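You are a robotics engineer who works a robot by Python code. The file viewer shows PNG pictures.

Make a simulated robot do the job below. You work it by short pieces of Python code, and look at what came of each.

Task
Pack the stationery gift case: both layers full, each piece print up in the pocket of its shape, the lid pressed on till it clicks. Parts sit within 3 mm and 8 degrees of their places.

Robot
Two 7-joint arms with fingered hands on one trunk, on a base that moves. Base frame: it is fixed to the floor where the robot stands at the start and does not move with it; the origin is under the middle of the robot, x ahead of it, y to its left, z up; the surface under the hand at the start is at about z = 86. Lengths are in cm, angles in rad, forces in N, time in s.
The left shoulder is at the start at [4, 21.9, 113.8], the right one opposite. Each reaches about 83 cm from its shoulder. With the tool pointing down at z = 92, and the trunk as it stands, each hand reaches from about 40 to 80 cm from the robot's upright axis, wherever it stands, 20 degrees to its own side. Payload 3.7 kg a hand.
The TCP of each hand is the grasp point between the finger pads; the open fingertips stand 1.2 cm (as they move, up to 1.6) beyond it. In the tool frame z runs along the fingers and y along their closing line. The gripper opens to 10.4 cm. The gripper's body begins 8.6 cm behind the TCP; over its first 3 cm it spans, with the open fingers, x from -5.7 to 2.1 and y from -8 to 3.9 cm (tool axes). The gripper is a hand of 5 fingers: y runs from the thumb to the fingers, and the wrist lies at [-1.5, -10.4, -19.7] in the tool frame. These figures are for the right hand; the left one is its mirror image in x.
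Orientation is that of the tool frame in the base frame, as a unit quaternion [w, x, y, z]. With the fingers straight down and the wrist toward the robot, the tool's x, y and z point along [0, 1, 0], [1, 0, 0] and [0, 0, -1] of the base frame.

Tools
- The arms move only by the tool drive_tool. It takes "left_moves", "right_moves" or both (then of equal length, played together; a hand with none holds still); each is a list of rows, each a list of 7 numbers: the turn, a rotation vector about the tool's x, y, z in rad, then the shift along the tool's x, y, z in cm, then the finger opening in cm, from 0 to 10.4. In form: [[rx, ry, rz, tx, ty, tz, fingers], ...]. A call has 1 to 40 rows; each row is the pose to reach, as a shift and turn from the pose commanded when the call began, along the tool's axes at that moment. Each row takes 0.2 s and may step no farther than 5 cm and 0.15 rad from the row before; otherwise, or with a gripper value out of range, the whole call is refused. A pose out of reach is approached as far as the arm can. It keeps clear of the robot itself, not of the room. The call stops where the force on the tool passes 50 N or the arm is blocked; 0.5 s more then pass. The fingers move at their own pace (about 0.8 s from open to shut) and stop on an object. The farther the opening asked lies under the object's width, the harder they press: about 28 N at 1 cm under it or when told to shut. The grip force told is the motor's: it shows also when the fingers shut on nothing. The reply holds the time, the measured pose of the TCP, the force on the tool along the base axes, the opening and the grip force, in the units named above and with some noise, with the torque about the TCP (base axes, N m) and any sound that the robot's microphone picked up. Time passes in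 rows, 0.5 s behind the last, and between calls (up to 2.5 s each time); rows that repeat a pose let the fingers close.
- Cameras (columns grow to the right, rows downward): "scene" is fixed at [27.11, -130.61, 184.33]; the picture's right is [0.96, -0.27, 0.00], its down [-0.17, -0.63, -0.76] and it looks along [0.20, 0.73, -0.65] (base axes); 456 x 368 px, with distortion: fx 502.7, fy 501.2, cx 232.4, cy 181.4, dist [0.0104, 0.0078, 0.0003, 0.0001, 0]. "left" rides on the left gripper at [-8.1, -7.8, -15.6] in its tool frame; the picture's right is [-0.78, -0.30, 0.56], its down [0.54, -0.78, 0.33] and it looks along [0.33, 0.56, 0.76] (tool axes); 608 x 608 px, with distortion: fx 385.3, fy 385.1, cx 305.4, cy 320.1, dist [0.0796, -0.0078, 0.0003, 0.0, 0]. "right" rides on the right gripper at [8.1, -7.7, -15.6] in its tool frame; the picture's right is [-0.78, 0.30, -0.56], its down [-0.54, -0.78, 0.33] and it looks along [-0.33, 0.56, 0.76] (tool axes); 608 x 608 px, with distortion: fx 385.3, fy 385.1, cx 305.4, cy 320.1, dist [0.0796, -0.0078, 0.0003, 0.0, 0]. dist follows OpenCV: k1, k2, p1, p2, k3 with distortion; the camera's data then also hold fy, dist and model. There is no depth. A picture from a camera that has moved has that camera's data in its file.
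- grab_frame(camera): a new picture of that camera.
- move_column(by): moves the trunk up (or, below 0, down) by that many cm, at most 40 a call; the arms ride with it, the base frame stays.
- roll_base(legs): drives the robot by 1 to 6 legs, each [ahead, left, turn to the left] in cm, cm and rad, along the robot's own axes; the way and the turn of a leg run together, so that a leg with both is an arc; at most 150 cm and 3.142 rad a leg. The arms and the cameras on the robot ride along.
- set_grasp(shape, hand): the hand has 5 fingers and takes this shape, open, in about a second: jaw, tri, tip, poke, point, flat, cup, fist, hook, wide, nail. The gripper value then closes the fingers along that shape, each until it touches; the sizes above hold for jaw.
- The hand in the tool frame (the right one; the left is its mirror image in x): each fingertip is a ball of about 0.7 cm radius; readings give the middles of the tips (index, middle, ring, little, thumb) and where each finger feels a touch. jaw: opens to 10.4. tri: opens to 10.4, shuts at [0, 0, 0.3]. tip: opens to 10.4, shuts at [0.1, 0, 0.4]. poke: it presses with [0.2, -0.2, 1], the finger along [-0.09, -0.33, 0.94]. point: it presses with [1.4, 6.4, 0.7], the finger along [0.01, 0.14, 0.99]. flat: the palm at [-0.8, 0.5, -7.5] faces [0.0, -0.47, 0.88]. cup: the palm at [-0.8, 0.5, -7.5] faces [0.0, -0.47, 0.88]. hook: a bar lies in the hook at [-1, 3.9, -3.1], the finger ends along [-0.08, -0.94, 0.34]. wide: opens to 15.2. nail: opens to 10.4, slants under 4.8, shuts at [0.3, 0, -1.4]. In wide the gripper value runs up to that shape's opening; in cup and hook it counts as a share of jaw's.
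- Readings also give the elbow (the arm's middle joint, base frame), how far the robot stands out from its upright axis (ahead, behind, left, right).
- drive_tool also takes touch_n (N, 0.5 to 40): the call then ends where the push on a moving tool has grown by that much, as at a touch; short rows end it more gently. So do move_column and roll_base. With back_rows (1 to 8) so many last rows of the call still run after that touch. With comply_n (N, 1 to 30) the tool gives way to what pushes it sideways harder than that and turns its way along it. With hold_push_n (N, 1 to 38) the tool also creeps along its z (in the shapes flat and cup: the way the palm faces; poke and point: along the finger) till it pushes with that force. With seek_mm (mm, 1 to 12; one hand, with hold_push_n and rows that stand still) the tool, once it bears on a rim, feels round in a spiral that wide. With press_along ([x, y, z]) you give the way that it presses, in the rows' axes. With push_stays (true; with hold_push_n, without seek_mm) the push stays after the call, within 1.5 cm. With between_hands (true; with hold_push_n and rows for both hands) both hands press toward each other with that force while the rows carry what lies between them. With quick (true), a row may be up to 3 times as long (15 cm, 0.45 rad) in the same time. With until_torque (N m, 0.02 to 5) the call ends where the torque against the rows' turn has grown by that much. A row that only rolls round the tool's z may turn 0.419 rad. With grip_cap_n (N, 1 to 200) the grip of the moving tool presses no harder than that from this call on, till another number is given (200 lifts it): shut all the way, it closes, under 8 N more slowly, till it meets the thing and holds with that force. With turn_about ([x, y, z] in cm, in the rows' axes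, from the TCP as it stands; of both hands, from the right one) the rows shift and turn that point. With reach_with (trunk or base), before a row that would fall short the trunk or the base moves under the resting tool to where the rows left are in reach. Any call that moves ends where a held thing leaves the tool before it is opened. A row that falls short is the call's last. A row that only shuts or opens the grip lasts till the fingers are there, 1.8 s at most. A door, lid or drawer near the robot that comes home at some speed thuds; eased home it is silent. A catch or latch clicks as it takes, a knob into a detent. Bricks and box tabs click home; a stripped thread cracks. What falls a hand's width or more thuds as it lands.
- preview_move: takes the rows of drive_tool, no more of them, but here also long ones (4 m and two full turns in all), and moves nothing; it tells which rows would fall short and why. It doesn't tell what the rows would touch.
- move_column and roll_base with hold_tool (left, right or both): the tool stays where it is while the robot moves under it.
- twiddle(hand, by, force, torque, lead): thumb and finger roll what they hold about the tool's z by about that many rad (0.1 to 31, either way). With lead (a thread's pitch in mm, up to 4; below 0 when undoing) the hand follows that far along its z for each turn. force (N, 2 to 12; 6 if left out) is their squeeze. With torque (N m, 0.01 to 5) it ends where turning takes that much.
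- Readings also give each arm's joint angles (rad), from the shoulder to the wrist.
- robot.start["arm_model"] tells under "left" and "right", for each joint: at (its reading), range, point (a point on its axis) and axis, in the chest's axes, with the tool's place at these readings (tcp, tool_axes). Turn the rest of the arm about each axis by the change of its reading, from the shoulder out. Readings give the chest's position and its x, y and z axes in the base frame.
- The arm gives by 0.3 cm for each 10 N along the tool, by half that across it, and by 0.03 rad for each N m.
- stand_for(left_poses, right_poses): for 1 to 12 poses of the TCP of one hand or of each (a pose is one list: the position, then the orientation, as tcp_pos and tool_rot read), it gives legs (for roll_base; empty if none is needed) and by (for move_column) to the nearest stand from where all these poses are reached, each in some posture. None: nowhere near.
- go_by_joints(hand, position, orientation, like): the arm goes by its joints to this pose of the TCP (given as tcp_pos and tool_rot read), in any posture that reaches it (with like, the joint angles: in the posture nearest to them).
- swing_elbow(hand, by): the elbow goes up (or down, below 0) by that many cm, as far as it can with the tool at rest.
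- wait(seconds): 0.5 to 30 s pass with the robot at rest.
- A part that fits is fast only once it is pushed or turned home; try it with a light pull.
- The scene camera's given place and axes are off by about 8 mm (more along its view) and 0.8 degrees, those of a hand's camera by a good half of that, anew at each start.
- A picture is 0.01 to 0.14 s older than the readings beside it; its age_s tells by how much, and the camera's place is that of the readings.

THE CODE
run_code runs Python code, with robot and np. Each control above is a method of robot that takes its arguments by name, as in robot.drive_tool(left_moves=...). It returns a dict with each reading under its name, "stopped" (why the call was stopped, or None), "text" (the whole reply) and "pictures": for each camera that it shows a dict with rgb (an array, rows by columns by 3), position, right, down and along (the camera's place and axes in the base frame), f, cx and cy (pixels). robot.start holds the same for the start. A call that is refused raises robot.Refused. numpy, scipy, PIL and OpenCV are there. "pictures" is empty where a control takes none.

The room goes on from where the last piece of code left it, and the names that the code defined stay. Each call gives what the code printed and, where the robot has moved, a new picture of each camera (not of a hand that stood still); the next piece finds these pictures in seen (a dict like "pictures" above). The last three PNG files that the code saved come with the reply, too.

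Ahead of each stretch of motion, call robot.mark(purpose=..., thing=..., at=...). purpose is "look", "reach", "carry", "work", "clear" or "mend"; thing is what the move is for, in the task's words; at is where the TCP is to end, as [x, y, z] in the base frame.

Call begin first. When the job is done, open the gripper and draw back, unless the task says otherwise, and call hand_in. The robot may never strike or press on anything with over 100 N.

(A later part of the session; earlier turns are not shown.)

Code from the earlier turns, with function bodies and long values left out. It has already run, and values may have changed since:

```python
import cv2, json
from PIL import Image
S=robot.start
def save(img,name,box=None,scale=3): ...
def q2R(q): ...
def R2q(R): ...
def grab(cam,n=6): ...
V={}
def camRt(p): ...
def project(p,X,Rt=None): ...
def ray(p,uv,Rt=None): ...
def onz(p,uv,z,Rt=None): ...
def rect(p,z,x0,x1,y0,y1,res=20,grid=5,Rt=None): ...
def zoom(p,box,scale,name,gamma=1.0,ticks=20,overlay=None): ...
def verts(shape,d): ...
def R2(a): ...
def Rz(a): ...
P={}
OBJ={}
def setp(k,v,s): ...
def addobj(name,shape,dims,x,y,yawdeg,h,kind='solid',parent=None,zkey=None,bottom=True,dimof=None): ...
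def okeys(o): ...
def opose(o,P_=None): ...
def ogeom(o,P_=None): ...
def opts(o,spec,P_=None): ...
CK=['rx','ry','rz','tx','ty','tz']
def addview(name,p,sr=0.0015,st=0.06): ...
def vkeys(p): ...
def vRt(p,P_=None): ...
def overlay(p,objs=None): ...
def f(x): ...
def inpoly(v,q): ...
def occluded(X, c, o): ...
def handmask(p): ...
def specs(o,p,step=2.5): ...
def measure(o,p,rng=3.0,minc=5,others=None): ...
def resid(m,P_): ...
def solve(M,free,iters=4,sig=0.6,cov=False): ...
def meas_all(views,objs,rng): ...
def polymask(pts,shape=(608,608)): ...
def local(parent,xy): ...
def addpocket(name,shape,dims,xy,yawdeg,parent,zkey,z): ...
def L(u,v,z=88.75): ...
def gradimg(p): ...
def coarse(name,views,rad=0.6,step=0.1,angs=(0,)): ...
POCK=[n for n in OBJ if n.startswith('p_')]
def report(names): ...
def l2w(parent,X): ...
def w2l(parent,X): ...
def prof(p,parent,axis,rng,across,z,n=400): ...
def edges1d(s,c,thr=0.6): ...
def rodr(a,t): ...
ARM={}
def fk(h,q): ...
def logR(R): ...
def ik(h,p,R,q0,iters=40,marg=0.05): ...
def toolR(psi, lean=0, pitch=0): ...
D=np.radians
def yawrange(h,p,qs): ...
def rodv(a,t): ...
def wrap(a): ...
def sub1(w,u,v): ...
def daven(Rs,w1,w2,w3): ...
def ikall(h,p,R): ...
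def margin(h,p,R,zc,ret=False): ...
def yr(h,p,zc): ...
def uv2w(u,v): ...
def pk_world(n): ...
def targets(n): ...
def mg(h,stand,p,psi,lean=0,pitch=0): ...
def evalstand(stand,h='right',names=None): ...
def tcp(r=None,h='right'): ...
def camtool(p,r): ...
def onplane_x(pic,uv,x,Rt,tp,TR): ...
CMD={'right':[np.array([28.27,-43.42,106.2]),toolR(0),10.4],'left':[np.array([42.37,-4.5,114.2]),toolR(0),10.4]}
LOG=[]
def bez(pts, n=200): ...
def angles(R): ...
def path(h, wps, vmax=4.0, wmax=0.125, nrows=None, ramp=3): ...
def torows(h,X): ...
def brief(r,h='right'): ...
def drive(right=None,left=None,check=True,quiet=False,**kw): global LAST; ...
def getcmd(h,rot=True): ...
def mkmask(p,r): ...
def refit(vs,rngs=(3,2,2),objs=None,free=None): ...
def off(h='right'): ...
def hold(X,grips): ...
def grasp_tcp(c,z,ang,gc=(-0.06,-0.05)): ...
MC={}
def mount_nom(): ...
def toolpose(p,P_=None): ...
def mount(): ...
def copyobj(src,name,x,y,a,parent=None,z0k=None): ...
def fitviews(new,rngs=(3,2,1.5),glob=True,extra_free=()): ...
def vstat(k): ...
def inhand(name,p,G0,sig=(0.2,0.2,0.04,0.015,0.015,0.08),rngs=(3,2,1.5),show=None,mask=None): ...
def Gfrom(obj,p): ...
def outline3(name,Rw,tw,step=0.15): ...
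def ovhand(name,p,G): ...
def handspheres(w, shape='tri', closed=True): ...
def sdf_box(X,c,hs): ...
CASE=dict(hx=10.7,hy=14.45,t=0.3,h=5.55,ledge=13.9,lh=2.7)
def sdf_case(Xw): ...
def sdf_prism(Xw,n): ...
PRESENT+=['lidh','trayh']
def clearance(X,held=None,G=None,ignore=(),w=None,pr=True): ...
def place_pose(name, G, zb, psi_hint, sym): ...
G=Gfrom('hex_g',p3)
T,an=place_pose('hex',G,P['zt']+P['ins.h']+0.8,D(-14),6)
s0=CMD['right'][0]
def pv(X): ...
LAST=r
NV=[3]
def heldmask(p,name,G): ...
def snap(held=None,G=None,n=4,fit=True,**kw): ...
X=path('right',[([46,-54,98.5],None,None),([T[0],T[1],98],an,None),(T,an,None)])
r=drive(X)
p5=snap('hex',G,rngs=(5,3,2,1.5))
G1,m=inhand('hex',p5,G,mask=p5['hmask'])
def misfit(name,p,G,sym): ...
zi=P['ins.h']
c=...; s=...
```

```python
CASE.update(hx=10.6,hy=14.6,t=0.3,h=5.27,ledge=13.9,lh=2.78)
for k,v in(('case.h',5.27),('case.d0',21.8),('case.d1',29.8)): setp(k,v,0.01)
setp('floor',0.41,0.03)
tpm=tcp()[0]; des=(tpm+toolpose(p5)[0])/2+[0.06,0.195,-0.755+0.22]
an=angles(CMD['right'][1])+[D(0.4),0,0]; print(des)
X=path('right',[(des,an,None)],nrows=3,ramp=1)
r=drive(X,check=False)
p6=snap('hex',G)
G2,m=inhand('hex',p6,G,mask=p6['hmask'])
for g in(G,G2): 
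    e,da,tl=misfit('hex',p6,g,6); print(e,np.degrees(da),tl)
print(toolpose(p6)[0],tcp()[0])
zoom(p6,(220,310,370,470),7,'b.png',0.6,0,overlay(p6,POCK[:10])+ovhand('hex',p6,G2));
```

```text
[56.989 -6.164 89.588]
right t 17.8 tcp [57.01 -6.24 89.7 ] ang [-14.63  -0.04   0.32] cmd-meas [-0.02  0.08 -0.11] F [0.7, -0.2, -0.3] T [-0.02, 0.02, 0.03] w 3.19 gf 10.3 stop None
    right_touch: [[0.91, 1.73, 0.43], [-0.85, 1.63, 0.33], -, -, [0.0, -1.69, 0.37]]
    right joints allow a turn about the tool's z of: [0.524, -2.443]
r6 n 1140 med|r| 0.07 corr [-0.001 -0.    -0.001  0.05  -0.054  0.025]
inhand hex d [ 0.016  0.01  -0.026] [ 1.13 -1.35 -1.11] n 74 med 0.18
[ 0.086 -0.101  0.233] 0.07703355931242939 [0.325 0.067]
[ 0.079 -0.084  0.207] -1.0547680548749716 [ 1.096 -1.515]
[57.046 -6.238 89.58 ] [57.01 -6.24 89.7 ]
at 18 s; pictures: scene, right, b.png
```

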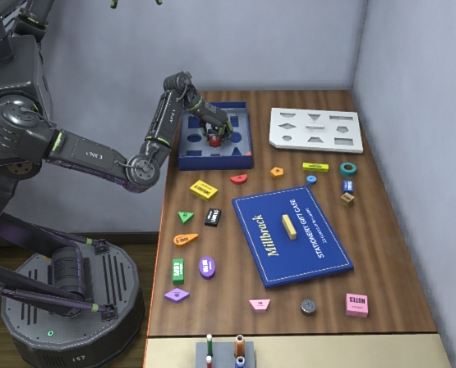

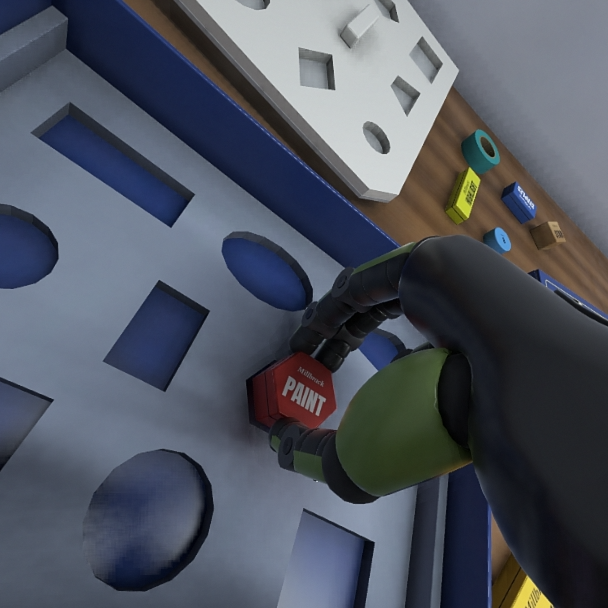

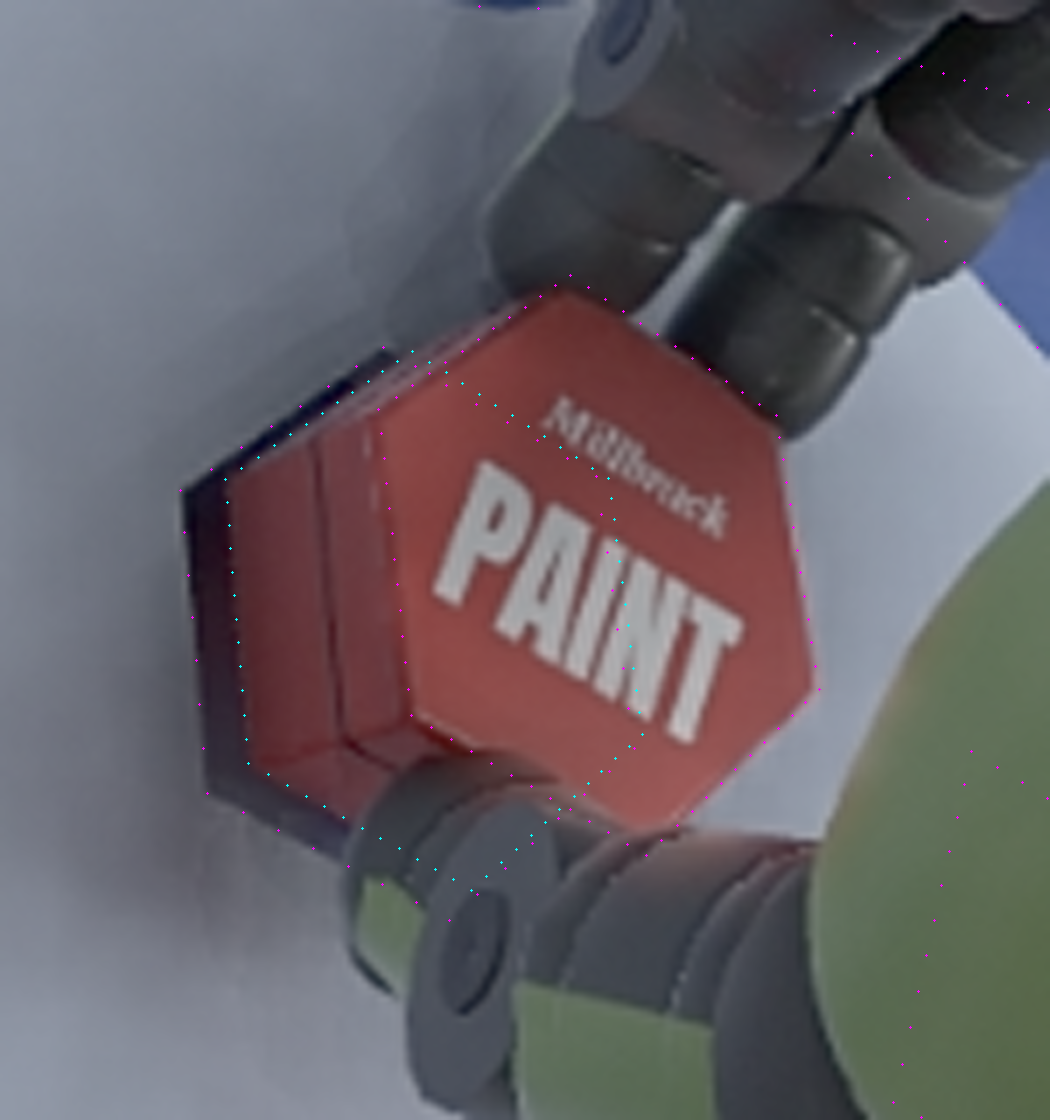

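```python
c0=CMD['right'][0].copy(); an=angles(CMD['right'][1]); c1=c0+[-0.08,0.07,0]
X=np.array([np.r_[c1+[0,0,-dz],an,2.4] for dz in(0.03,0.12,0.3,0.55,0.8,1.0,1.15)])
r=drive(X,check=False,touch_n=3)
p7=snap('hex',G)
G3,m=inhand('hex',p7,G,mask=p7['hmask'])
for g in(G,G3): 
    e,da,tl=misfit('hex',p7,g,6); print(e,np.degrees(da),tl)
print(toolpose(p7)[0],tcp()[0],CMD['right'][0])
zoom(p7,(220,310,370,470),7,'b.png',0.6,0,overlay(p7,POCK[:10])+ovhand('hex',p7,G3));
```

```text
right t 19.4 tcp [56.88 -6.17 88.47] ang [-14.13  -0.02   0.16] cmd-meas [ 0.03  0.08 -0.03] F [-1.0, 0.2, 2.4] T [0.02, -0.03, 0.04] w 3.19 gf 9.9 stop None
    right_touch: [[0.98, 1.67, 0.33], [-0.79, 1.76, 0.33], -, -, [-0.02, -1.7, 0.3]]
    right joints allow a turn about the tool's z of: [0.524, -2.443]
r7 n 1132 med|r| 0.07 corr [-0.001  0.    -0.    -0.079 -0.033  0.051]
inhand hex d [ 0.033 -0.006 -0.01 ] [ 0.67 -1.88 -0.8 ] n 55 med 0.23
[-0.036  0.027 -0.752] 0.598084927538859 [0.253 0.025]
[-0.022  0.058 -0.762] -0.22155192631826873 [ 0.466 -1.961]
[56.906 -6.139 88.611] [56.88 -6.17 88.47] [56.909 -6.094 88.438]
at 19 s; pictures: scene, right, b.png
```

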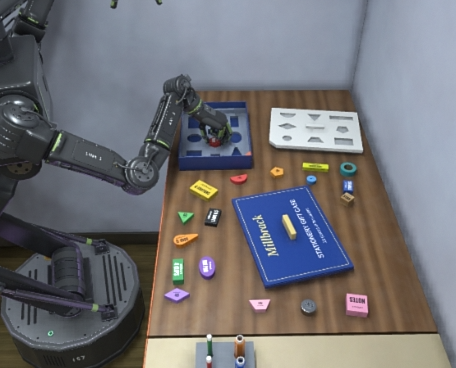

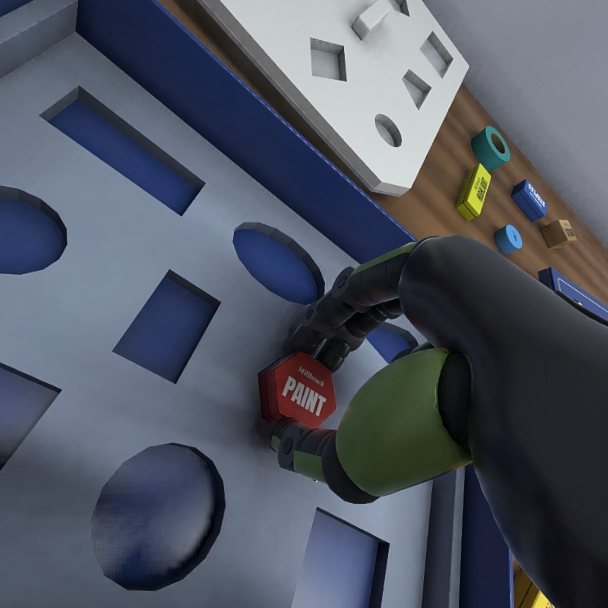

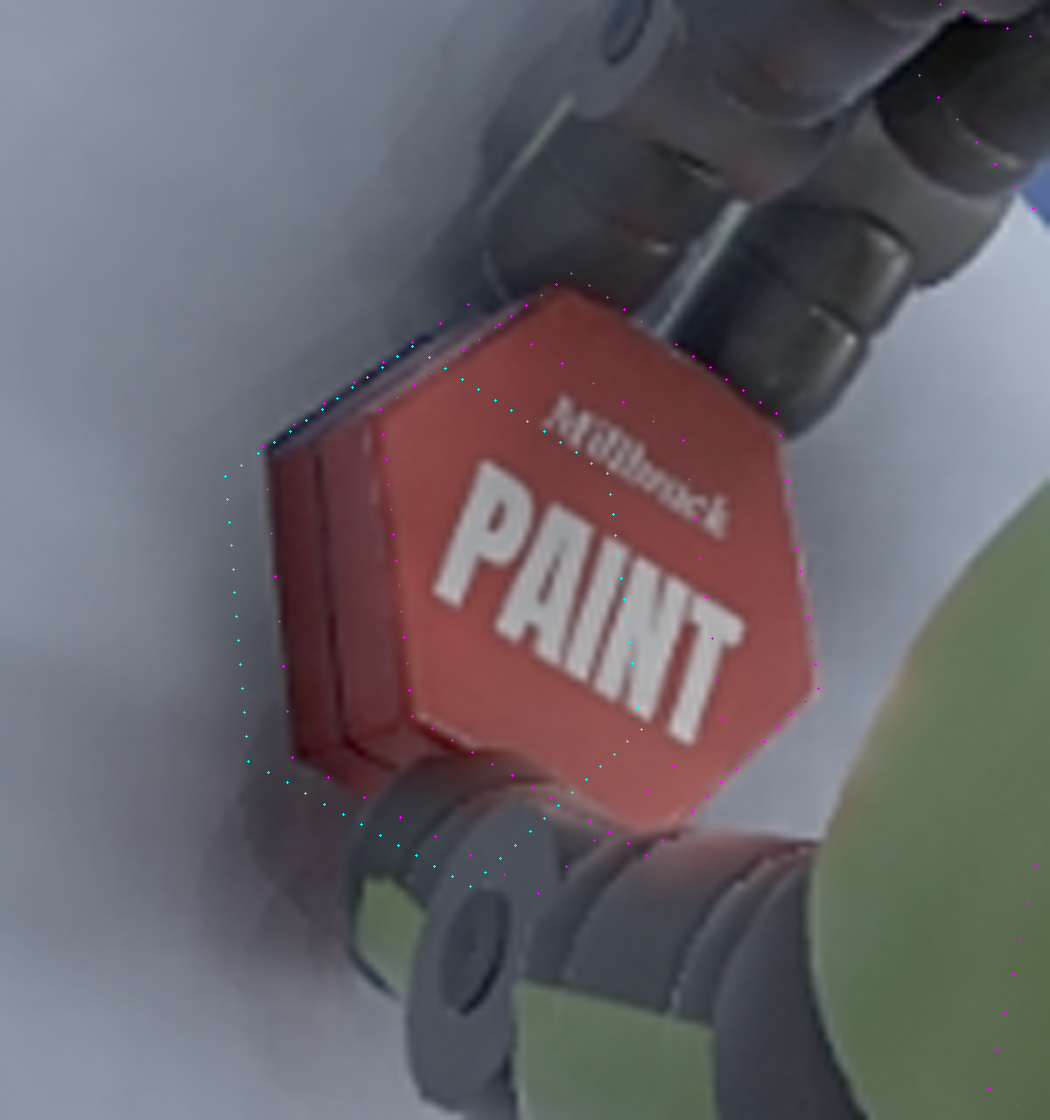

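```python
def chestRt(r=None):
    r=r or LAST; A=np.array(r['chest axes']); u,s,vt=np.linalg.svd(A.T); return u@vt,np.array(r['chest position'])
def simq(h,q,X,Rt=None,kmid=0.0,klim=0.0,W=None,sub=2):
    Rc,tc=Rt or chestRt(); A=ARM[h]; q=np.array(q,float); out=[]; mid=A['rng'].mean(1); half=np.diff(A['rng'],axis=1)[:,0]/2
    W=np.ones(7) if W is None else W
    for i in range(1,len(X)):
        for t in np.linspace(0,1,sub+1)[1:]:
            x=X[i-1]*(1-t)+X[i]*t; p=Rc.T@(x[:3]-tc); R=Rc.T@toolR(*x[3:6])
            for it in range(3):
                pp,RR,pts,axs=fk(h,q); e=np.r_[(p-pp)/100,logR(R@RR.T)*0.3]
                J=np.r_[np.cross(axs,pp-pts).T/100,axs.T*0.3]; Ji=(J*W).T@np.linalg.inv((J*W)@J.T+1e-5*np.eye(6)); dq=Ji@e
                if it==0:
                    z=(q-mid)/half; g=-kmid*z-klim*np.sign(z)*np.maximum(0,0.35-(half-np.abs(q-mid)))
                    dq+=(np.eye(7)-Ji@J)@g
                q=np.clip(q+dq,A['rng'][:,0],A['rng'][:,1])
        pp,RR,pts,axs=fk(h,q); out.append(np.r_[q,Rc@pts[3]+tc,np.linalg.norm(p-pp)])
    return np.array(out)
def mkX(p0,a0,wps,**kw):
    sv=(CMD['right'],CMD.get('rightpsi',0)); CMD['right']=[np.array(p0,float),toolR(*a0),5]; CMD['rightpsi']=a0[0]
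    X=path('right',wps,**kw); CMD['right'],CMD['rightpsi']=sv
    return np.r_[[np.r_[p0,a0,5]],X]
a13=[D(-13.4),0,0]; a15=[D(-15),0,0]
cases=[('right',S['right_joint angles'],mkX([28.23,-43.4,106.2],[0,0,0],[([36,-55,104],[D(-8),0,0],7),([43.3,-66.05,98],a13,5),([43.3,-66.05,92.5],a13,5)]),[-0.485,1.543,0.469,1.257,1.616,-0.904,-0.113]),
('right',[0.218,1.115,0.401,1.422,1.005,-1.417,-0.065],mkX([43.45,-62.96,93.98],a15,[([46,-54,98.5],None,None),([56.9,-6.2,98],None,None),([56.9,-6.2,90.1],None,None)]),[1.009,0.22,-0.901,1.588,0.335,-1.777,1.073]),
('left',S['left_joint angles'],mkX([42.35,-4.5,114],[0,0,0],[([38.5,1,132],None,None)],nrows=11),[2.499,0.274,-1.456,1.426,1.82,-1.796,1.197]),
('right',[-0.559,1.583,0.353,1.26,1.674,-0.731,-0.052],mkX([43.47,-65.92,88.2],a15,[([43.47,-65.92,92],None,None),([43.47,-62.92,94],None,None)],nrows=5),[-0.48,1.48,0.586,1.424,1.417,-1.018,0.093])]
for h,qa,X_,qb in cases:
    print('true',np.array(qb))
    for km,kl in((0,0),(0,0.1),(0.01,0),(0.03,0),(0.01,0.1)): print('   ',km,kl,simq(h,qa,X_,None,km,kl)[-1])
print([ (l['right_joint angles'],l['right_elbow']) for l in LOG])
```

```text
true [-0.485  1.543  0.469  1.257  1.616 -0.904 -0.113]
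    0 0 [ -0.378   1.548   0.352   1.236   1.646  -0.898  -0.14    5.906 -53.351 113.169   0.   ]
    0 0.1 [ -0.451   1.552   0.419   1.236   1.652  -0.894  -0.14    5.909 -53.353 113.286   0.   ]
    0.01 0 [ -0.235   1.534   0.231   1.236   1.624  -0.914  -0.139   5.899 -53.34  112.745   0.   ]
    0.03 0 [  0.042   1.386   0.18    1.235   1.413  -1.076  -0.149   6.364 -52.877 108.49    0.   ]
    0.01 0.1 [ -0.327   1.544   0.307   1.236   1.64   -0.902  -0.14    5.903 -53.349 113.06    0.   ]
true [ 1.009  0.22  -0.901  1.588  0.335 -1.777  1.073]
    0 0 [  0.953   0.18   -0.824   1.591   0.249  -1.793   1.012  30.593 -25.882  96.675   0.   ]
    0 0.1 [  0.984   0.207  -0.874   1.591   0.299  -1.781   1.056  30.988 -26.677  97.524   0.   ]
    0.01 0 [  0.958   0.184  -0.831   1.591   0.257  -1.791   1.019  30.657 -26.011  96.806   0.   ]
    0.03 0 [  0.965   0.191  -0.844   1.591   0.269  -1.788   1.03   30.753 -26.207  97.009   0.   ]
    0.01 0.1 [  0.988   0.21   -0.879   1.591   0.305  -1.779   1.061  31.032 -26.765  97.625   0.   ]
true [ 2.499  0.274 -1.456  1.426  1.82  -1.796  1.197]
    0 0 [  2.302   0.201  -1.155   1.414   1.588  -2.007   1.232  27.074  26.797 135.298   0.1  ]
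    0 0.1 [  2.379   0.229  -1.272   1.414   1.681  -1.925   1.226  25.422  27.601 136.753   0.   ]
    0.01 0 [  2.3     0.201  -1.152   1.414   1.585  -2.007   1.232  27.115  26.773 135.259   0.15 ]
    0.03 0 [  2.297   0.199  -1.148   1.414   1.582  -2.007   1.232  27.167  26.741 135.21    0.214]
    0.01 0.1 [  2.36    0.224  -1.244   1.414   1.659  -1.946   1.228  25.829  27.433 136.41    0.   ]
true [-0.48   1.48   0.586  1.424  1.417 -1.018  0.093]
    0 0 [ -0.434   1.48    0.536   1.396   1.445  -1.009   0.048   4.945 -53.308 111.474   0.   ]
    0 0.1 [ -0.434   1.48    0.536   1.396   1.445  -1.009   0.048   4.945 -53.308 111.474   0.   ]
    0.01 0 [ -0.391   1.473   0.504   1.396   1.436  -1.018   0.046   4.971 -53.289 111.237   0.   ]
    0.03 0 [ -0.31    1.456   0.447   1.396   1.415  -1.038   0.043   5.04  -53.238 110.696   0.   ]
    0.01 0.1 [ -0.391   1.473   0.504   1.396   1.436  -1.018   0.046   4.971 -53.289 111.237   0.   ]
[([-0.485, 1.543, 0.469, 1.257, 1.616, -0.904, -0.113], [5.54, -53.39, 112.91]), ([-0.543, 1.559, 0.372, 1.276, 1.632, -0.757, -0.04], [5.72, -53.76, 113.36]), ([-0.559, 1.583, 0.353, 1.26, 1.674, -0.731, -0.052], [6.19, -53.66, 113.62]), ([-0.48, 1.48, 0.586, 1.424, 1.417, -1.018, 0.093], [4.93, -53.62, 111.7]), ([1.009, 0.22, -0.901, 1.588, 0.335, -1.777, 1.073], [30.91, -27.26, 98.02]), ([1.002, 0.216, -0.906, 1.581, 0.328, -1.766, 1.075], [31.28, -26.85, 97.95]), ([0.983, 0.222, -0.913, 1.58, 0.319, -1.742, 1.075], [30.71, -27.34, 97.46])]
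at 19 s; pictures: none, as the robot has not moved
```

```python
robot.mark(purpose='clear',thing='hexagonal paint pot',at=[56.9,-6.1,95.0])
c0=CMD['right'][0].copy(); an=angles(CMD['right'][1])
r=drive(np.array([np.r_[c0+[0,0,0.1],an,4.5],np.r_[c0+[0,0,0.1],an,4.5],np.r_[c0+[0,0,0.6],an,4.6]]),check=False)
r=robot.move_column(by=6.3); LAST=r; brief(r); print(r['right_joint angles'],r['right_elbow'],r['chest position'],r['left_tcp_pos'])
def resync(h):
    pc,Rc=getcmd(h); CMD[h][0]=pc
    if np.linalg.norm(logR(Rc@CMD[h][1].T))>0.0015: CMD[h][1]=Rc
resync('right'); print(CMD['right'][0],np.degrees(angles(CMD['right'][1])))
def placed(name,parent='case',z0k='floor',da=0):
    pk='p_'+name; q=copyobj(name,name+'@',P[pk+'.x'],P[pk+'.y'],P[pk+'.a']+da,parent=parent,z0k=z0k); q['bottom']=False
    if pk in PRESENT: PRESENT.remove(pk)
    PRESENT.append(name+'@')
placed('hex')
p8=snap()
report(['hex@','p_hex']); print(P['floor'])
zoom(p8,(0,0,608,608),2.3,'a.png',0.8,0,overlay(p8,[n for n in PRESENT if n not in('lid','lidh')]));
```

```text
right t 20.5 tcp [56.83 -6.   89.02] ang [-14.13  -0.11   0.23] cmd-meas [ 0.08 -0.09  0.02] F [-0.1, 0.5, -0.1] T [0.0, 0.01, 0.03] w 4.44 gf 0.1 stop None
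    right joints allow a turn about the tool's z of: [0.524, -2.443]
right t 21.8 tcp [56.91 -6.12 95.29] ang [-14.06  -0.06   0.48] cmd-meas [-0.    0.03 -6.25] F [1.0, -0.4, 0.6] T [0.01, -0.02, 0.0] w 4.66 gf 0.1 stop None
[0.995, 0.223, -0.92, 1.581, 0.332, -1.749, 1.08] [30.85, -27.36, 103.9] [0.36, -0.02, 120.01] [38.5, 1.2, 138.29]
[56.895 -6.107 95.412] [-14.3    -0.004   0.11 ]
r8 n 1254 med|r| 0.08 corr [-0.001 -0.001  0.    -0.001  0.044  0.035]
hex@       x -0.02 y -3.40 a 89.7 h 2.12 dims [1.97]
p_hex      x -0.00 y -3.35 a 90.0 h 1.22 dims [2.11]
0.39473912613819506
at 22 s; pictures: scene, right, left, a.png
```

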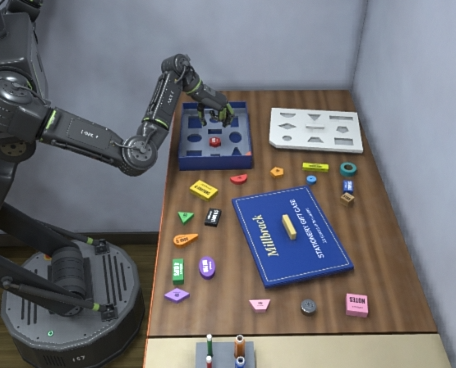

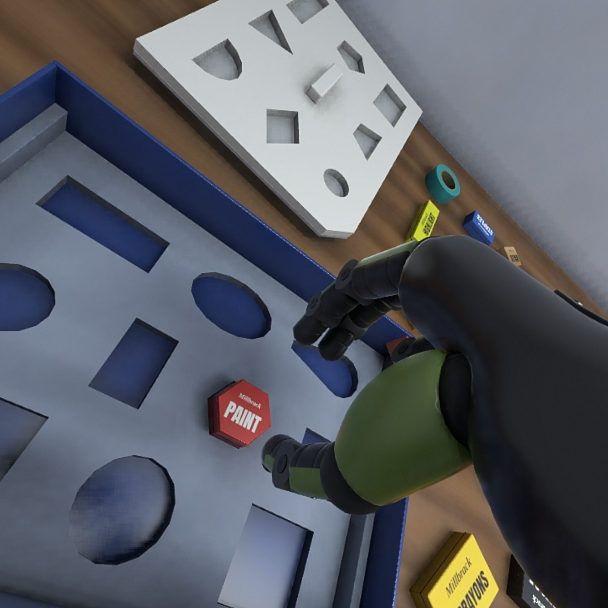

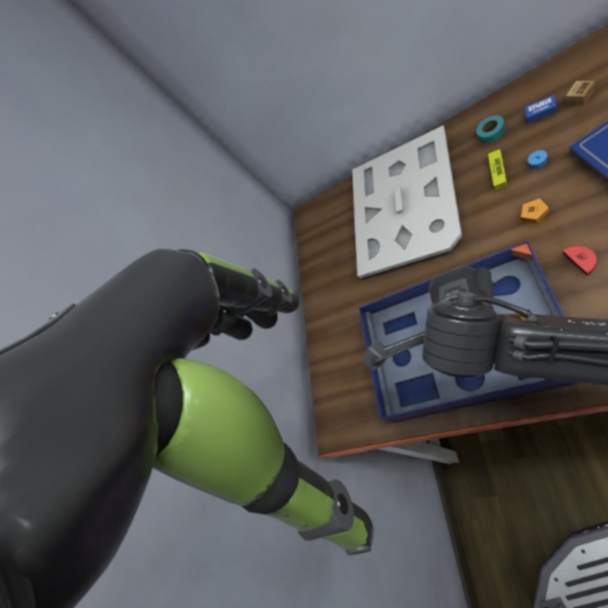

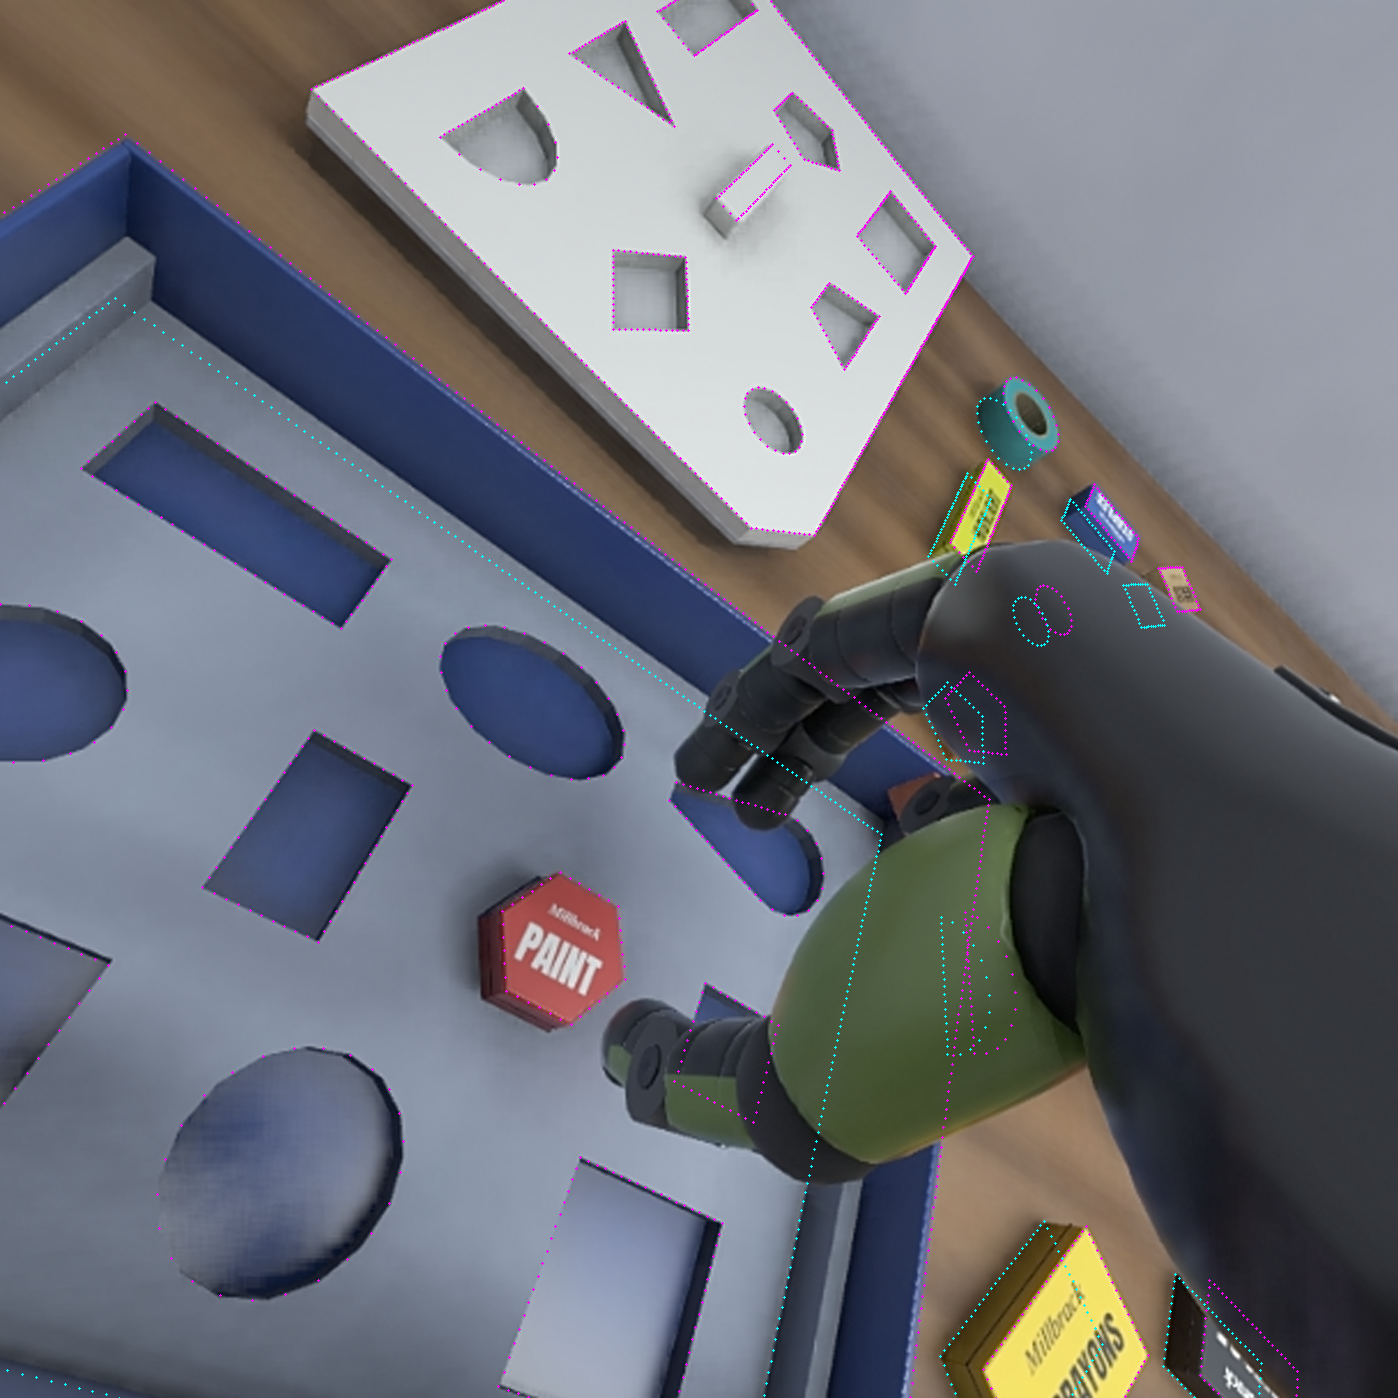

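```python
robot.mark(purpose='reach',thing='drop-shaped correction tape',at=[39.7,-43.5,87.7])
r=robot.set_grasp(shape='tip',hand='right'); LAST=r; brief(r); print(r['right_fingertips']); SHAPE='tip'; CMD['right'][2]=10.4
def simq(h,q,X,Rt=None,klim=0.1,zone=0.5,sub=2):
    Rc,tc=Rt or chestRt(); A=ARM[h]; q=np.array(q,float); out=[]; mid=A['rng'].mean(1); half=np.diff(A['rng'],axis=1)[:,0]/2
    for i in range(1,len(X)):
        for t in np.linspace(0,1,sub+1)[1:]:
            x=X[i-1]*(1-t)+X[i]*t; p=Rc.T@(x[:3]-tc); R=Rc.T@toolR(*x[3:6])
            for it in range(3):
                pp,RR,pts,axs=fk(h,q); e=np.r_[(p-pp)/100,logR(R@RR.T)*0.3]
                J=np.r_[np.cross(axs,pp-pts).T/100,axs.T*0.3]; Ji=J.T@np.linalg.inv(J@J.T+1e-5*np.eye(6)); dq=Ji@e
                if it==0: dq+=(np.eye(7)-Ji@J)@(-klim*np.sign(q-mid)*np.maximum(0,zone-(half-np.abs(q-mid))))
                q=np.clip(q+dq,A['rng'][:,0],A['rng'][:,1])
        pp,RR,pts,axs=fk(h,q); out.append(np.r_[q,Rc@pts[3]+tc,np.linalg.norm(p-pp)])
    return np.array(out)
def cur():
    a=angles(CMD['right'][1]); a[0]=CMD['rightpsi']+wrap(a[0]-CMD['rightpsi']); return np.r_[CMD['right'][0],a,CMD['right'][2]]
def simrep(X,q=None,Rt=None,lab=''):
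    o=simq('right',LAST['right_joint angles'] if q is None else q,X,Rt); A=ARM['right']
    m=np.minimum(o[:,:7]-A['rng'][:,0],A['rng'][:,1]-o[:,:7]); i,j=np.unravel_index(m.argmin(),m.shape); k=o[:,9].argmin()
    print(lab,'end q',o[-1,:7].round(2),'elbow',o[-1,7:10].round(0),'lowest',o[k,7:10].round(0),'margin %.2f j%d row %d'%(m.min(),j+1,i),'q2max %.2f'%o[:,1].max(),'err %.2f'%o[:,10].max())
    return o[-1,:7]
def hop(a,b,ztop=97.5):
    return mkX(a[:3],a[3:6],[([a[0],a[1],max(ztop,a[2])],a[3:6],None),([b[0],b[1],ztop],b[3:6],None),(b[:3],b[3:6],None)])
def pose(xy,z,psi,lean=0,pitch=0): return np.r_[xy[0],xy[1],z,D(psi),D(lean),D(pitch)]
xy=lambda n:opose(OBJ[n])[0]
seq=[('drop',7.4,76.4,-8),('crayons',126.7,76.4,0),('ink',81.3,76.4,-12),('clips',79.4,76.4,-15)]
a=cur(); q=None
for n,pa,pb,ln in seq:
    b=pose(xy(n),87.7,pa,ln); c=pose(xy('p_'+n),88.5,pb,ln)
    q=simrep(hop(a,b),q,lab=n+' pick'); q=simrep(hop(b,c),q,lab=n+' place'); a=c
```

```text
right t 22.7 tcp [57.04 -6.09 95.55] ang [-14.22  -0.04   0.32] cmd-meas [-0.15 -0.02 -0.14] F [-0.1, 0.9, -0.3] T [-0.01, 0.02, 0.04] w 10.12 gf 0.1 stop None
[[-0.08, 5.56, 0.27], [-0.92, -0.43, -4.28], [-2.49, -0.72, -5.44], [-3.62, -0.81, -6.14], [0.04, -5.88, 0.21]]
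drop pick end q [ 0.24  1.64 -0.75  2.03  0.8  -0.57  0.71] elbow [  5. -53. 121.] lowest [ 29. -33. 104.] margin 0.22 j6 row 2 q2max 1.69 err 0.00
drop place end q [ 1.03  0.37 -0.79  0.99  1.32 -1.23 -1.06] elbow [ 31. -32. 106.] lowest [ 31. -32. 106.] margin 0.43 j4 row 2 q2max 1.69 err 0.00
crayons pick end q [ 1.02  0.66 -0.92  1.06  1.67 -1.82 -1.87] elbow [ 27. -40. 108.] lowest [ 31. -32. 106.] margin 0.11 j6 row 8 q2max 0.66 err 0.00
crayons place end q [ 1.1   0.16 -1.15  1.18  1.3  -1.09 -0.5 ] elbow [ 33. -25. 106.] lowest [ 33. -25. 106.] margin 0.16 j6 row 1 q2max 0.68 err 0.00
ink pick end q [ 0.69  1.25 -0.76  0.97  2.08 -1.41 -1.98] elbow [ 12. -51. 112.] lowest [ 33. -25. 107.] margin 0.57 j2 row 0 q2max 1.34 err 0.00
ink place end q [ 1.15  0.24 -1.06  0.89  1.38 -1.03 -0.97] elbow [ 33. -28. 108.] lowest [ 33. -28. 108.] margin 0.57 j6 row 1 q2max 1.31 err 0.00
clips pick end q [ 0.51  1.59 -0.98  1.33  2.5  -1.08 -2.13] elbow [  6. -53. 120.] lowest [ 33. -28. 109.] margin 0.37 j5 row 18 q2max 1.65 err 0.00
clips place end q [ 1.22 -0.05 -1.05  0.56  1.31 -0.94 -1.02] elbow [ 34. -18. 110.] lowest [ 29. -39. 109.] margin 0.35 j2 row 20 q2max 1.65 err 0.00
at 23 s; pictures: scene, right
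```

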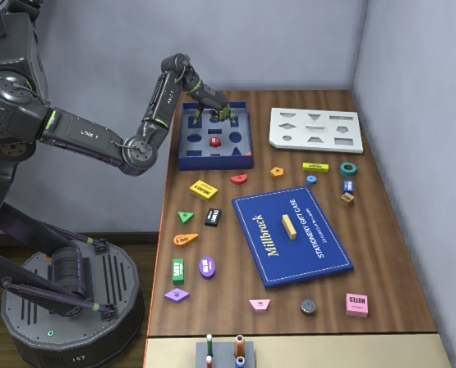

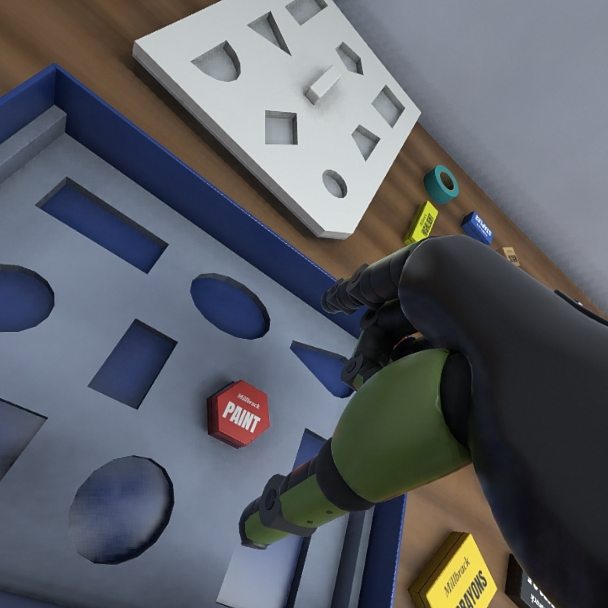

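```python
SYM=dict(crayons=2,clips=2,ink=2,drop=1,notes=4,tape=24,sharp=24,staples=2,stamp=4,hex=6,half=1,tri=3,high=2,rhomb=2,pent=5,blue=24,trap=1,leads=2)
GC={'tri':(0.0,0.03),'tip':(0.0,-0.05)}
def grasp_pose(name,rel,lean=0,pitch=0,below=0.35,shift=(0,0),psi=None):
    # rel: heading of the closing line against the piece's own x axis (deg); shift in the piece's frame
    o=OBJ[name]; c,a=opose(o); z1=ogeom(o)[2]
    an=np.array([a+D(rel) if psi is None else D(psi),D(lean),D(pitch)]); R=toolR(*an)
    cp=np.r_[c+R2(a)@np.array(shift,float),z1-below]
    return np.r_[cp-R@np.array([*GC[SHAPE],0.35]),an]
def hop_to(b,g,ztop=97.5,g_mid=None,via=None,**kw):
    a=cur(); gm=g if g_mid is None else g_mid
    w=[([a[0],a[1],max(ztop,a[2])],a[3:6],a[6] if g_mid is None else g_mid)] if a[2]<ztop-1 else []
    if via is not None: w+=via
    return path('right',w+[([b[0],b[1],ztop],b[3:6],g),(b[:3],b[3:6],g)],**kw)
def pv2(X,Y):
    Z=np.r_[X,Y]
    if len(Z)>40: Z=Z[np.round(np.linspace(0,len(Z)-1,40)).astype(int)]
    return pv(Z)
def plan_reach(name,gp,w,up=3.2,then=None,**kw):
    b=gp.copy(); b[2]+=up; X=hop_to(b,w,**kw); X0=np.r_[[cur()],X]
    clearance(np.r_[X0,[np.r_[gp,w]]]); q=simrep(X0,lab='reach')
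    if then is not None:
        Y=hop(gp,then); simrep(Y,q,lab='carry'); print('preview',pv2(X,Y))
    else: print('preview',pv(X))
    return X
gp=grasp_pose('drop',0,-8); print(gp[:3],np.degrees(gp[3:]))
X=plan_reach('drop',gp,7.8,then=pose(xy('p_drop'),88.5,76.4,-8),ztop=97); print(len(X))
```

```text
[ 39.828 -43.447  87.651] [ 7.286 -8.     0.   ]
clear [('drop', (0.51, 15.0, [0.0, -4.5, 0.3]))]
reach end q [ 0.28  1.71 -0.72  2.07  0.92 -0.6   0.66] elbow [  5. -53. 124.] lowest [ 29. -33. 104.] margin 0.23 j6 row 2 q2max 1.73 err 0.00
carry end q [ 1.03  0.37 -0.8   0.99  1.33 -1.23 -1.06] elbow [ 31. -32. 106.] lowest [ 31. -32. 106.] margin 0.43 j4 row 2 q2max 1.69 err 0.00
preview every row is in reach
14
at 23 s; pictures: scene
```

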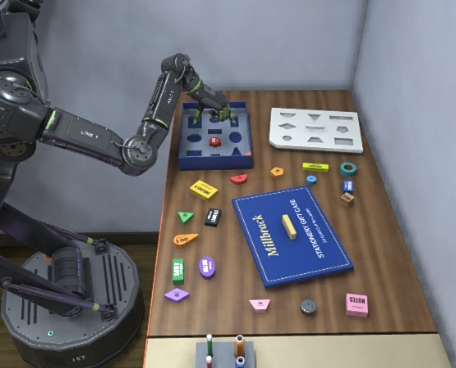

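```python
def mkmask(p,r):
    tp,TR=tcp(r,'right'); T=np.array(r['right_fingertips']); Rt=mount(); m=np.zeros((608,608),np.uint8)
    cv2.fillPoly(m,[np.array([(393,290),(400,255),(425,232),(465,230),(560,285),(608,305),(608,608),(545,608),(500,540),(468,472),(385,520),(345,515),(316,480),(328,440),(345,400),(385,362),(388,340),(412,330)],np.int32)],1)
    def caps(pts,rs):
        pts=np.array(pts,float)
        for i in range(len(pts)-1):
            for t in np.linspace(0,1,10):
                X=pts[i]*(1-t)+pts[i+1]*t; rr=rs[i]*(1-t)+rs[i+1]*t; d=np.linalg.norm(X-Rt[1]); uv=project(p,X,Rt)
                cv2.circle(m,(int(round(uv[0]+1)),int(round(uv[1]-1))),int(rr/d*385*(1+((uv-[305,320])**2).sum()/385**2)+3.5),1,-1)
    for i in(0,1):
        t=T[i]
        if t[2]<-2: caps([t,[-1,0.9,-2.9],[-1,3.2,-3.1],[-1,3,-8]],[0.72,0.8,0.9,1.0]); continue
        dip=np.interp(t[1],[1.2,2.33,3.25,4.2,5.74],[2.5,3.35,4.15,4.7,5.25]); pip=np.interp(t[1],[1.2,2.33,3.25,4.2,5.74],[3.7,4.2,4.7,4.8,4.5]); zd=np.interp(t[1],[3.25,5.74],[-0.95,-1.5])
        x0=0.9-1.8*i
        caps([t,[t[0]*0.85+x0*0.15,dip+0.2*i,zd],[t[0]*0.6+x0*0.4,pip+0.5*i,-3.3],[x0,3.0,-8]],[0.7,0.8,0.9,1.0])
    t=T[4]; caps([t,[0.05,-np.interp(-t[1],[1.2,2.14,3.37,4.2,5.97],[2.4,3.2,4.05,4.55,5.38]),-1.75],[0.2,-4.3,-5.5]],[0.75,0.95,1.1])
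    return m>0
def showmask(p,name):
    im=zoom(p,(200,200,500,580),3,None,0.7,0); ed=cv2.resize(p['hmask'][200:580,200:500].astype(np.uint8),None,fx=3,fy=3,interpolation=0); im[cv2.morphologyEx(ed,cv2.MORPH_GRADIENT,np.ones((2,2)))>0]=(255,255,0); Image.fromarray(im).save(name)
robot.mark(purpose='reach',thing='drop-shaped correction tape',at=gp[:3].tolist())
r=drive(X,check=False); print(r['right_joint angles'],r['right_elbow'],r['right_fingertips'])
p=snap(); report(['drop','ink','clips']); showmask(p,'a.png')
zoom(p,(130,230,430,530),4,'b.png',0.8,0,overlay(p,['drop','ink','tri','leads']));
```

```text
right t 26.6 tcp [ 39.83 -43.38  90.98] ang [ 7.31 -7.89 -0.07] cmd-meas [-0.   -0.07 -0.13] F [-1.2, -0.3, 0.2] T [-0.02, 0.02, 0.0] w 8.01 gf 0.1 stop None
    right joints allow a turn about the tool's z of: [1.571, -0.175]
[0.182, 1.717, -0.628, 2.08, 0.899, -0.6, 0.698] [5.09, -53.53, 124.04] [[-0.02, 4.58, 0.36], [-0.93, -0.41, -4.69], [-2.49, -0.72, -5.44], [-3.7, -0.77, -6.25], [-0.06, -4.68, 0.28]]
r9 n 931 med|r| 0.13 corr [-0.001  0.    -0.002 -0.051  0.019  0.103]
drop       x 39.72 y -43.49 a 6.5 h 1.48 dims [6.45 3.33 0.59]
ink        x 42.69 y -53.85 a -99.0 h 1.60 dims [6.07 3.86]
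clips      x 35.81 y -53.25 a -100.7 h 1.86 dims [6.28 2.56]
at 27 s; pictures: scene, right, a.png, b.png
```

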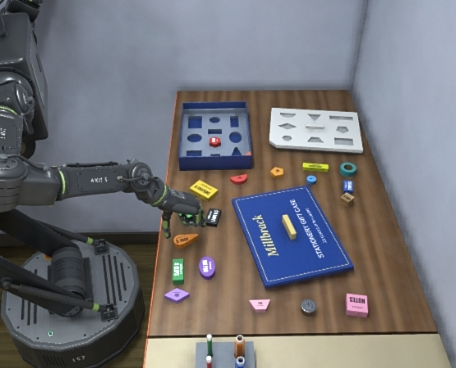

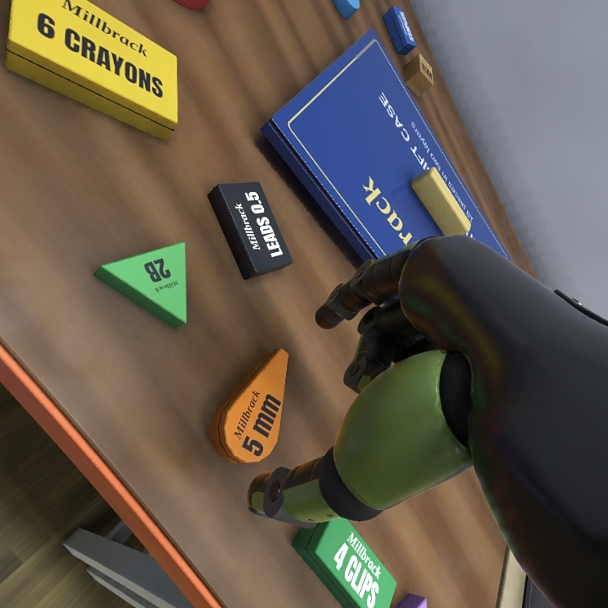

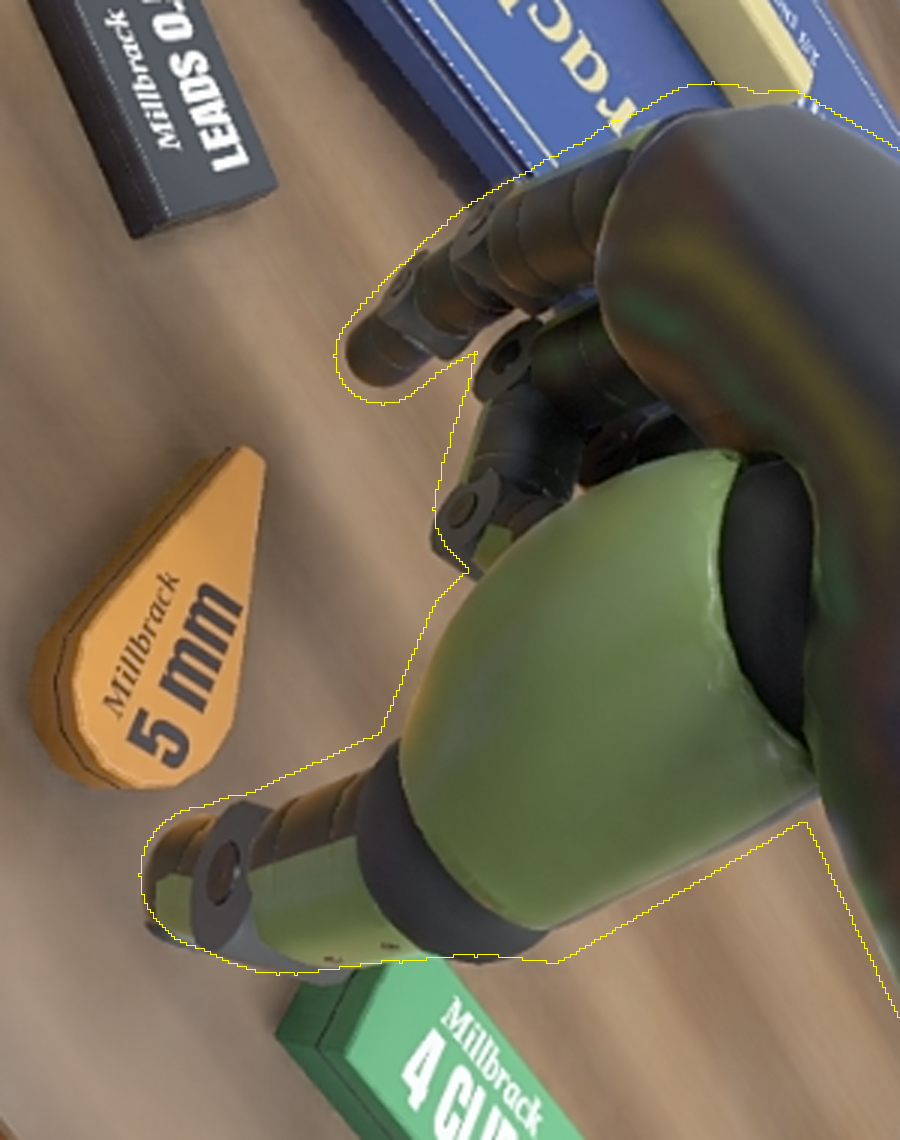

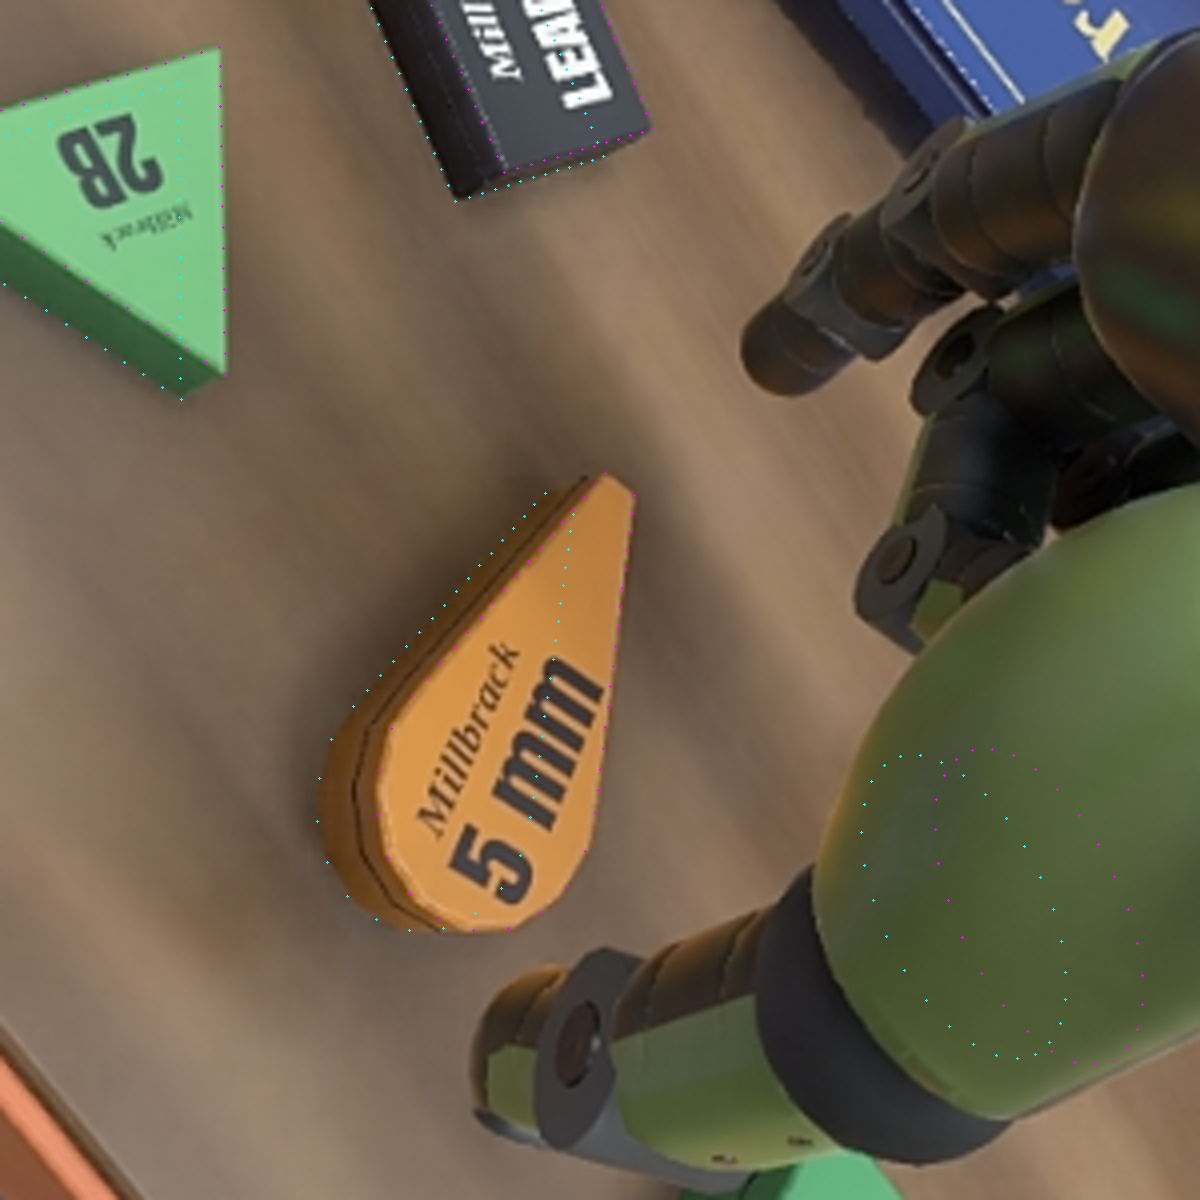

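```python
def descend(gp,w,close=None,o_=None,**kw):
    a=cur(); T=gp[:3]+(0 if o_ is None else o_)
    X=path('right',[(np.r_[T[:2],(a[2]+2*T[2])/3+0.3],gp[3:6],w),(T,gp[3:6],w)],vmax=1.4,ramp=2)
    X=hold(X,[w] if close is None else [w,close,close])
    return drive(X,check=False,**kw)
def tipsrel(name,p):
    tp,TR=toolpose(p); W=tp+np.array(p['r']['right_fingertips'])@TR.T; c,a=opose(OBJ[name]); z1=ogeom(OBJ[name])[2]
    return ((W-np.r_[c,z1])@Rz(a))[[0,1,4]].round(2)
gp=grasp_pose('drop',0,-8); print(gp[:3],np.degrees(gp[3:]))
r=descend(gp,7.4)
p=snap(); report(['drop']); print(tipsrel('drop',p)); print(toolpose(p)[0])
zoom(p,(200,270,400,530),5,'b.png',0.8,0,overlay(p,['drop']));
```

```text
[ 39.763 -43.436  87.664] [ 6.452 -8.     0.   ]
right t 28.1 tcp [ 39.77 -43.4   87.79] ang [ 6.82 -7.81 -0.19] cmd-meas [-0.01 -0.04 -0.13] F [-0.1, -0.4, 0.7] T [0.0, 0.01, -0.01] w 7.41 gf 0.0 stop None
    right joints allow a turn about the tool's z of: [1.571, -0.175]
r10 n 868 med|r| 0.17 corr [-0.001  0.001 -0.002 -0.024 -0.003  0.033]
drop       x 39.69 y -43.46 a 6.4 h 1.48 dims [6.43 3.33 0.61]
[[ 4.51  0.05 -0.32]
 [-0.25 -0.21  4.82]
 [-4.34  0.06 -0.34]]
[ 39.848 -43.383  87.74 ]
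at 28 s; pictures: scene, right, b.png
```

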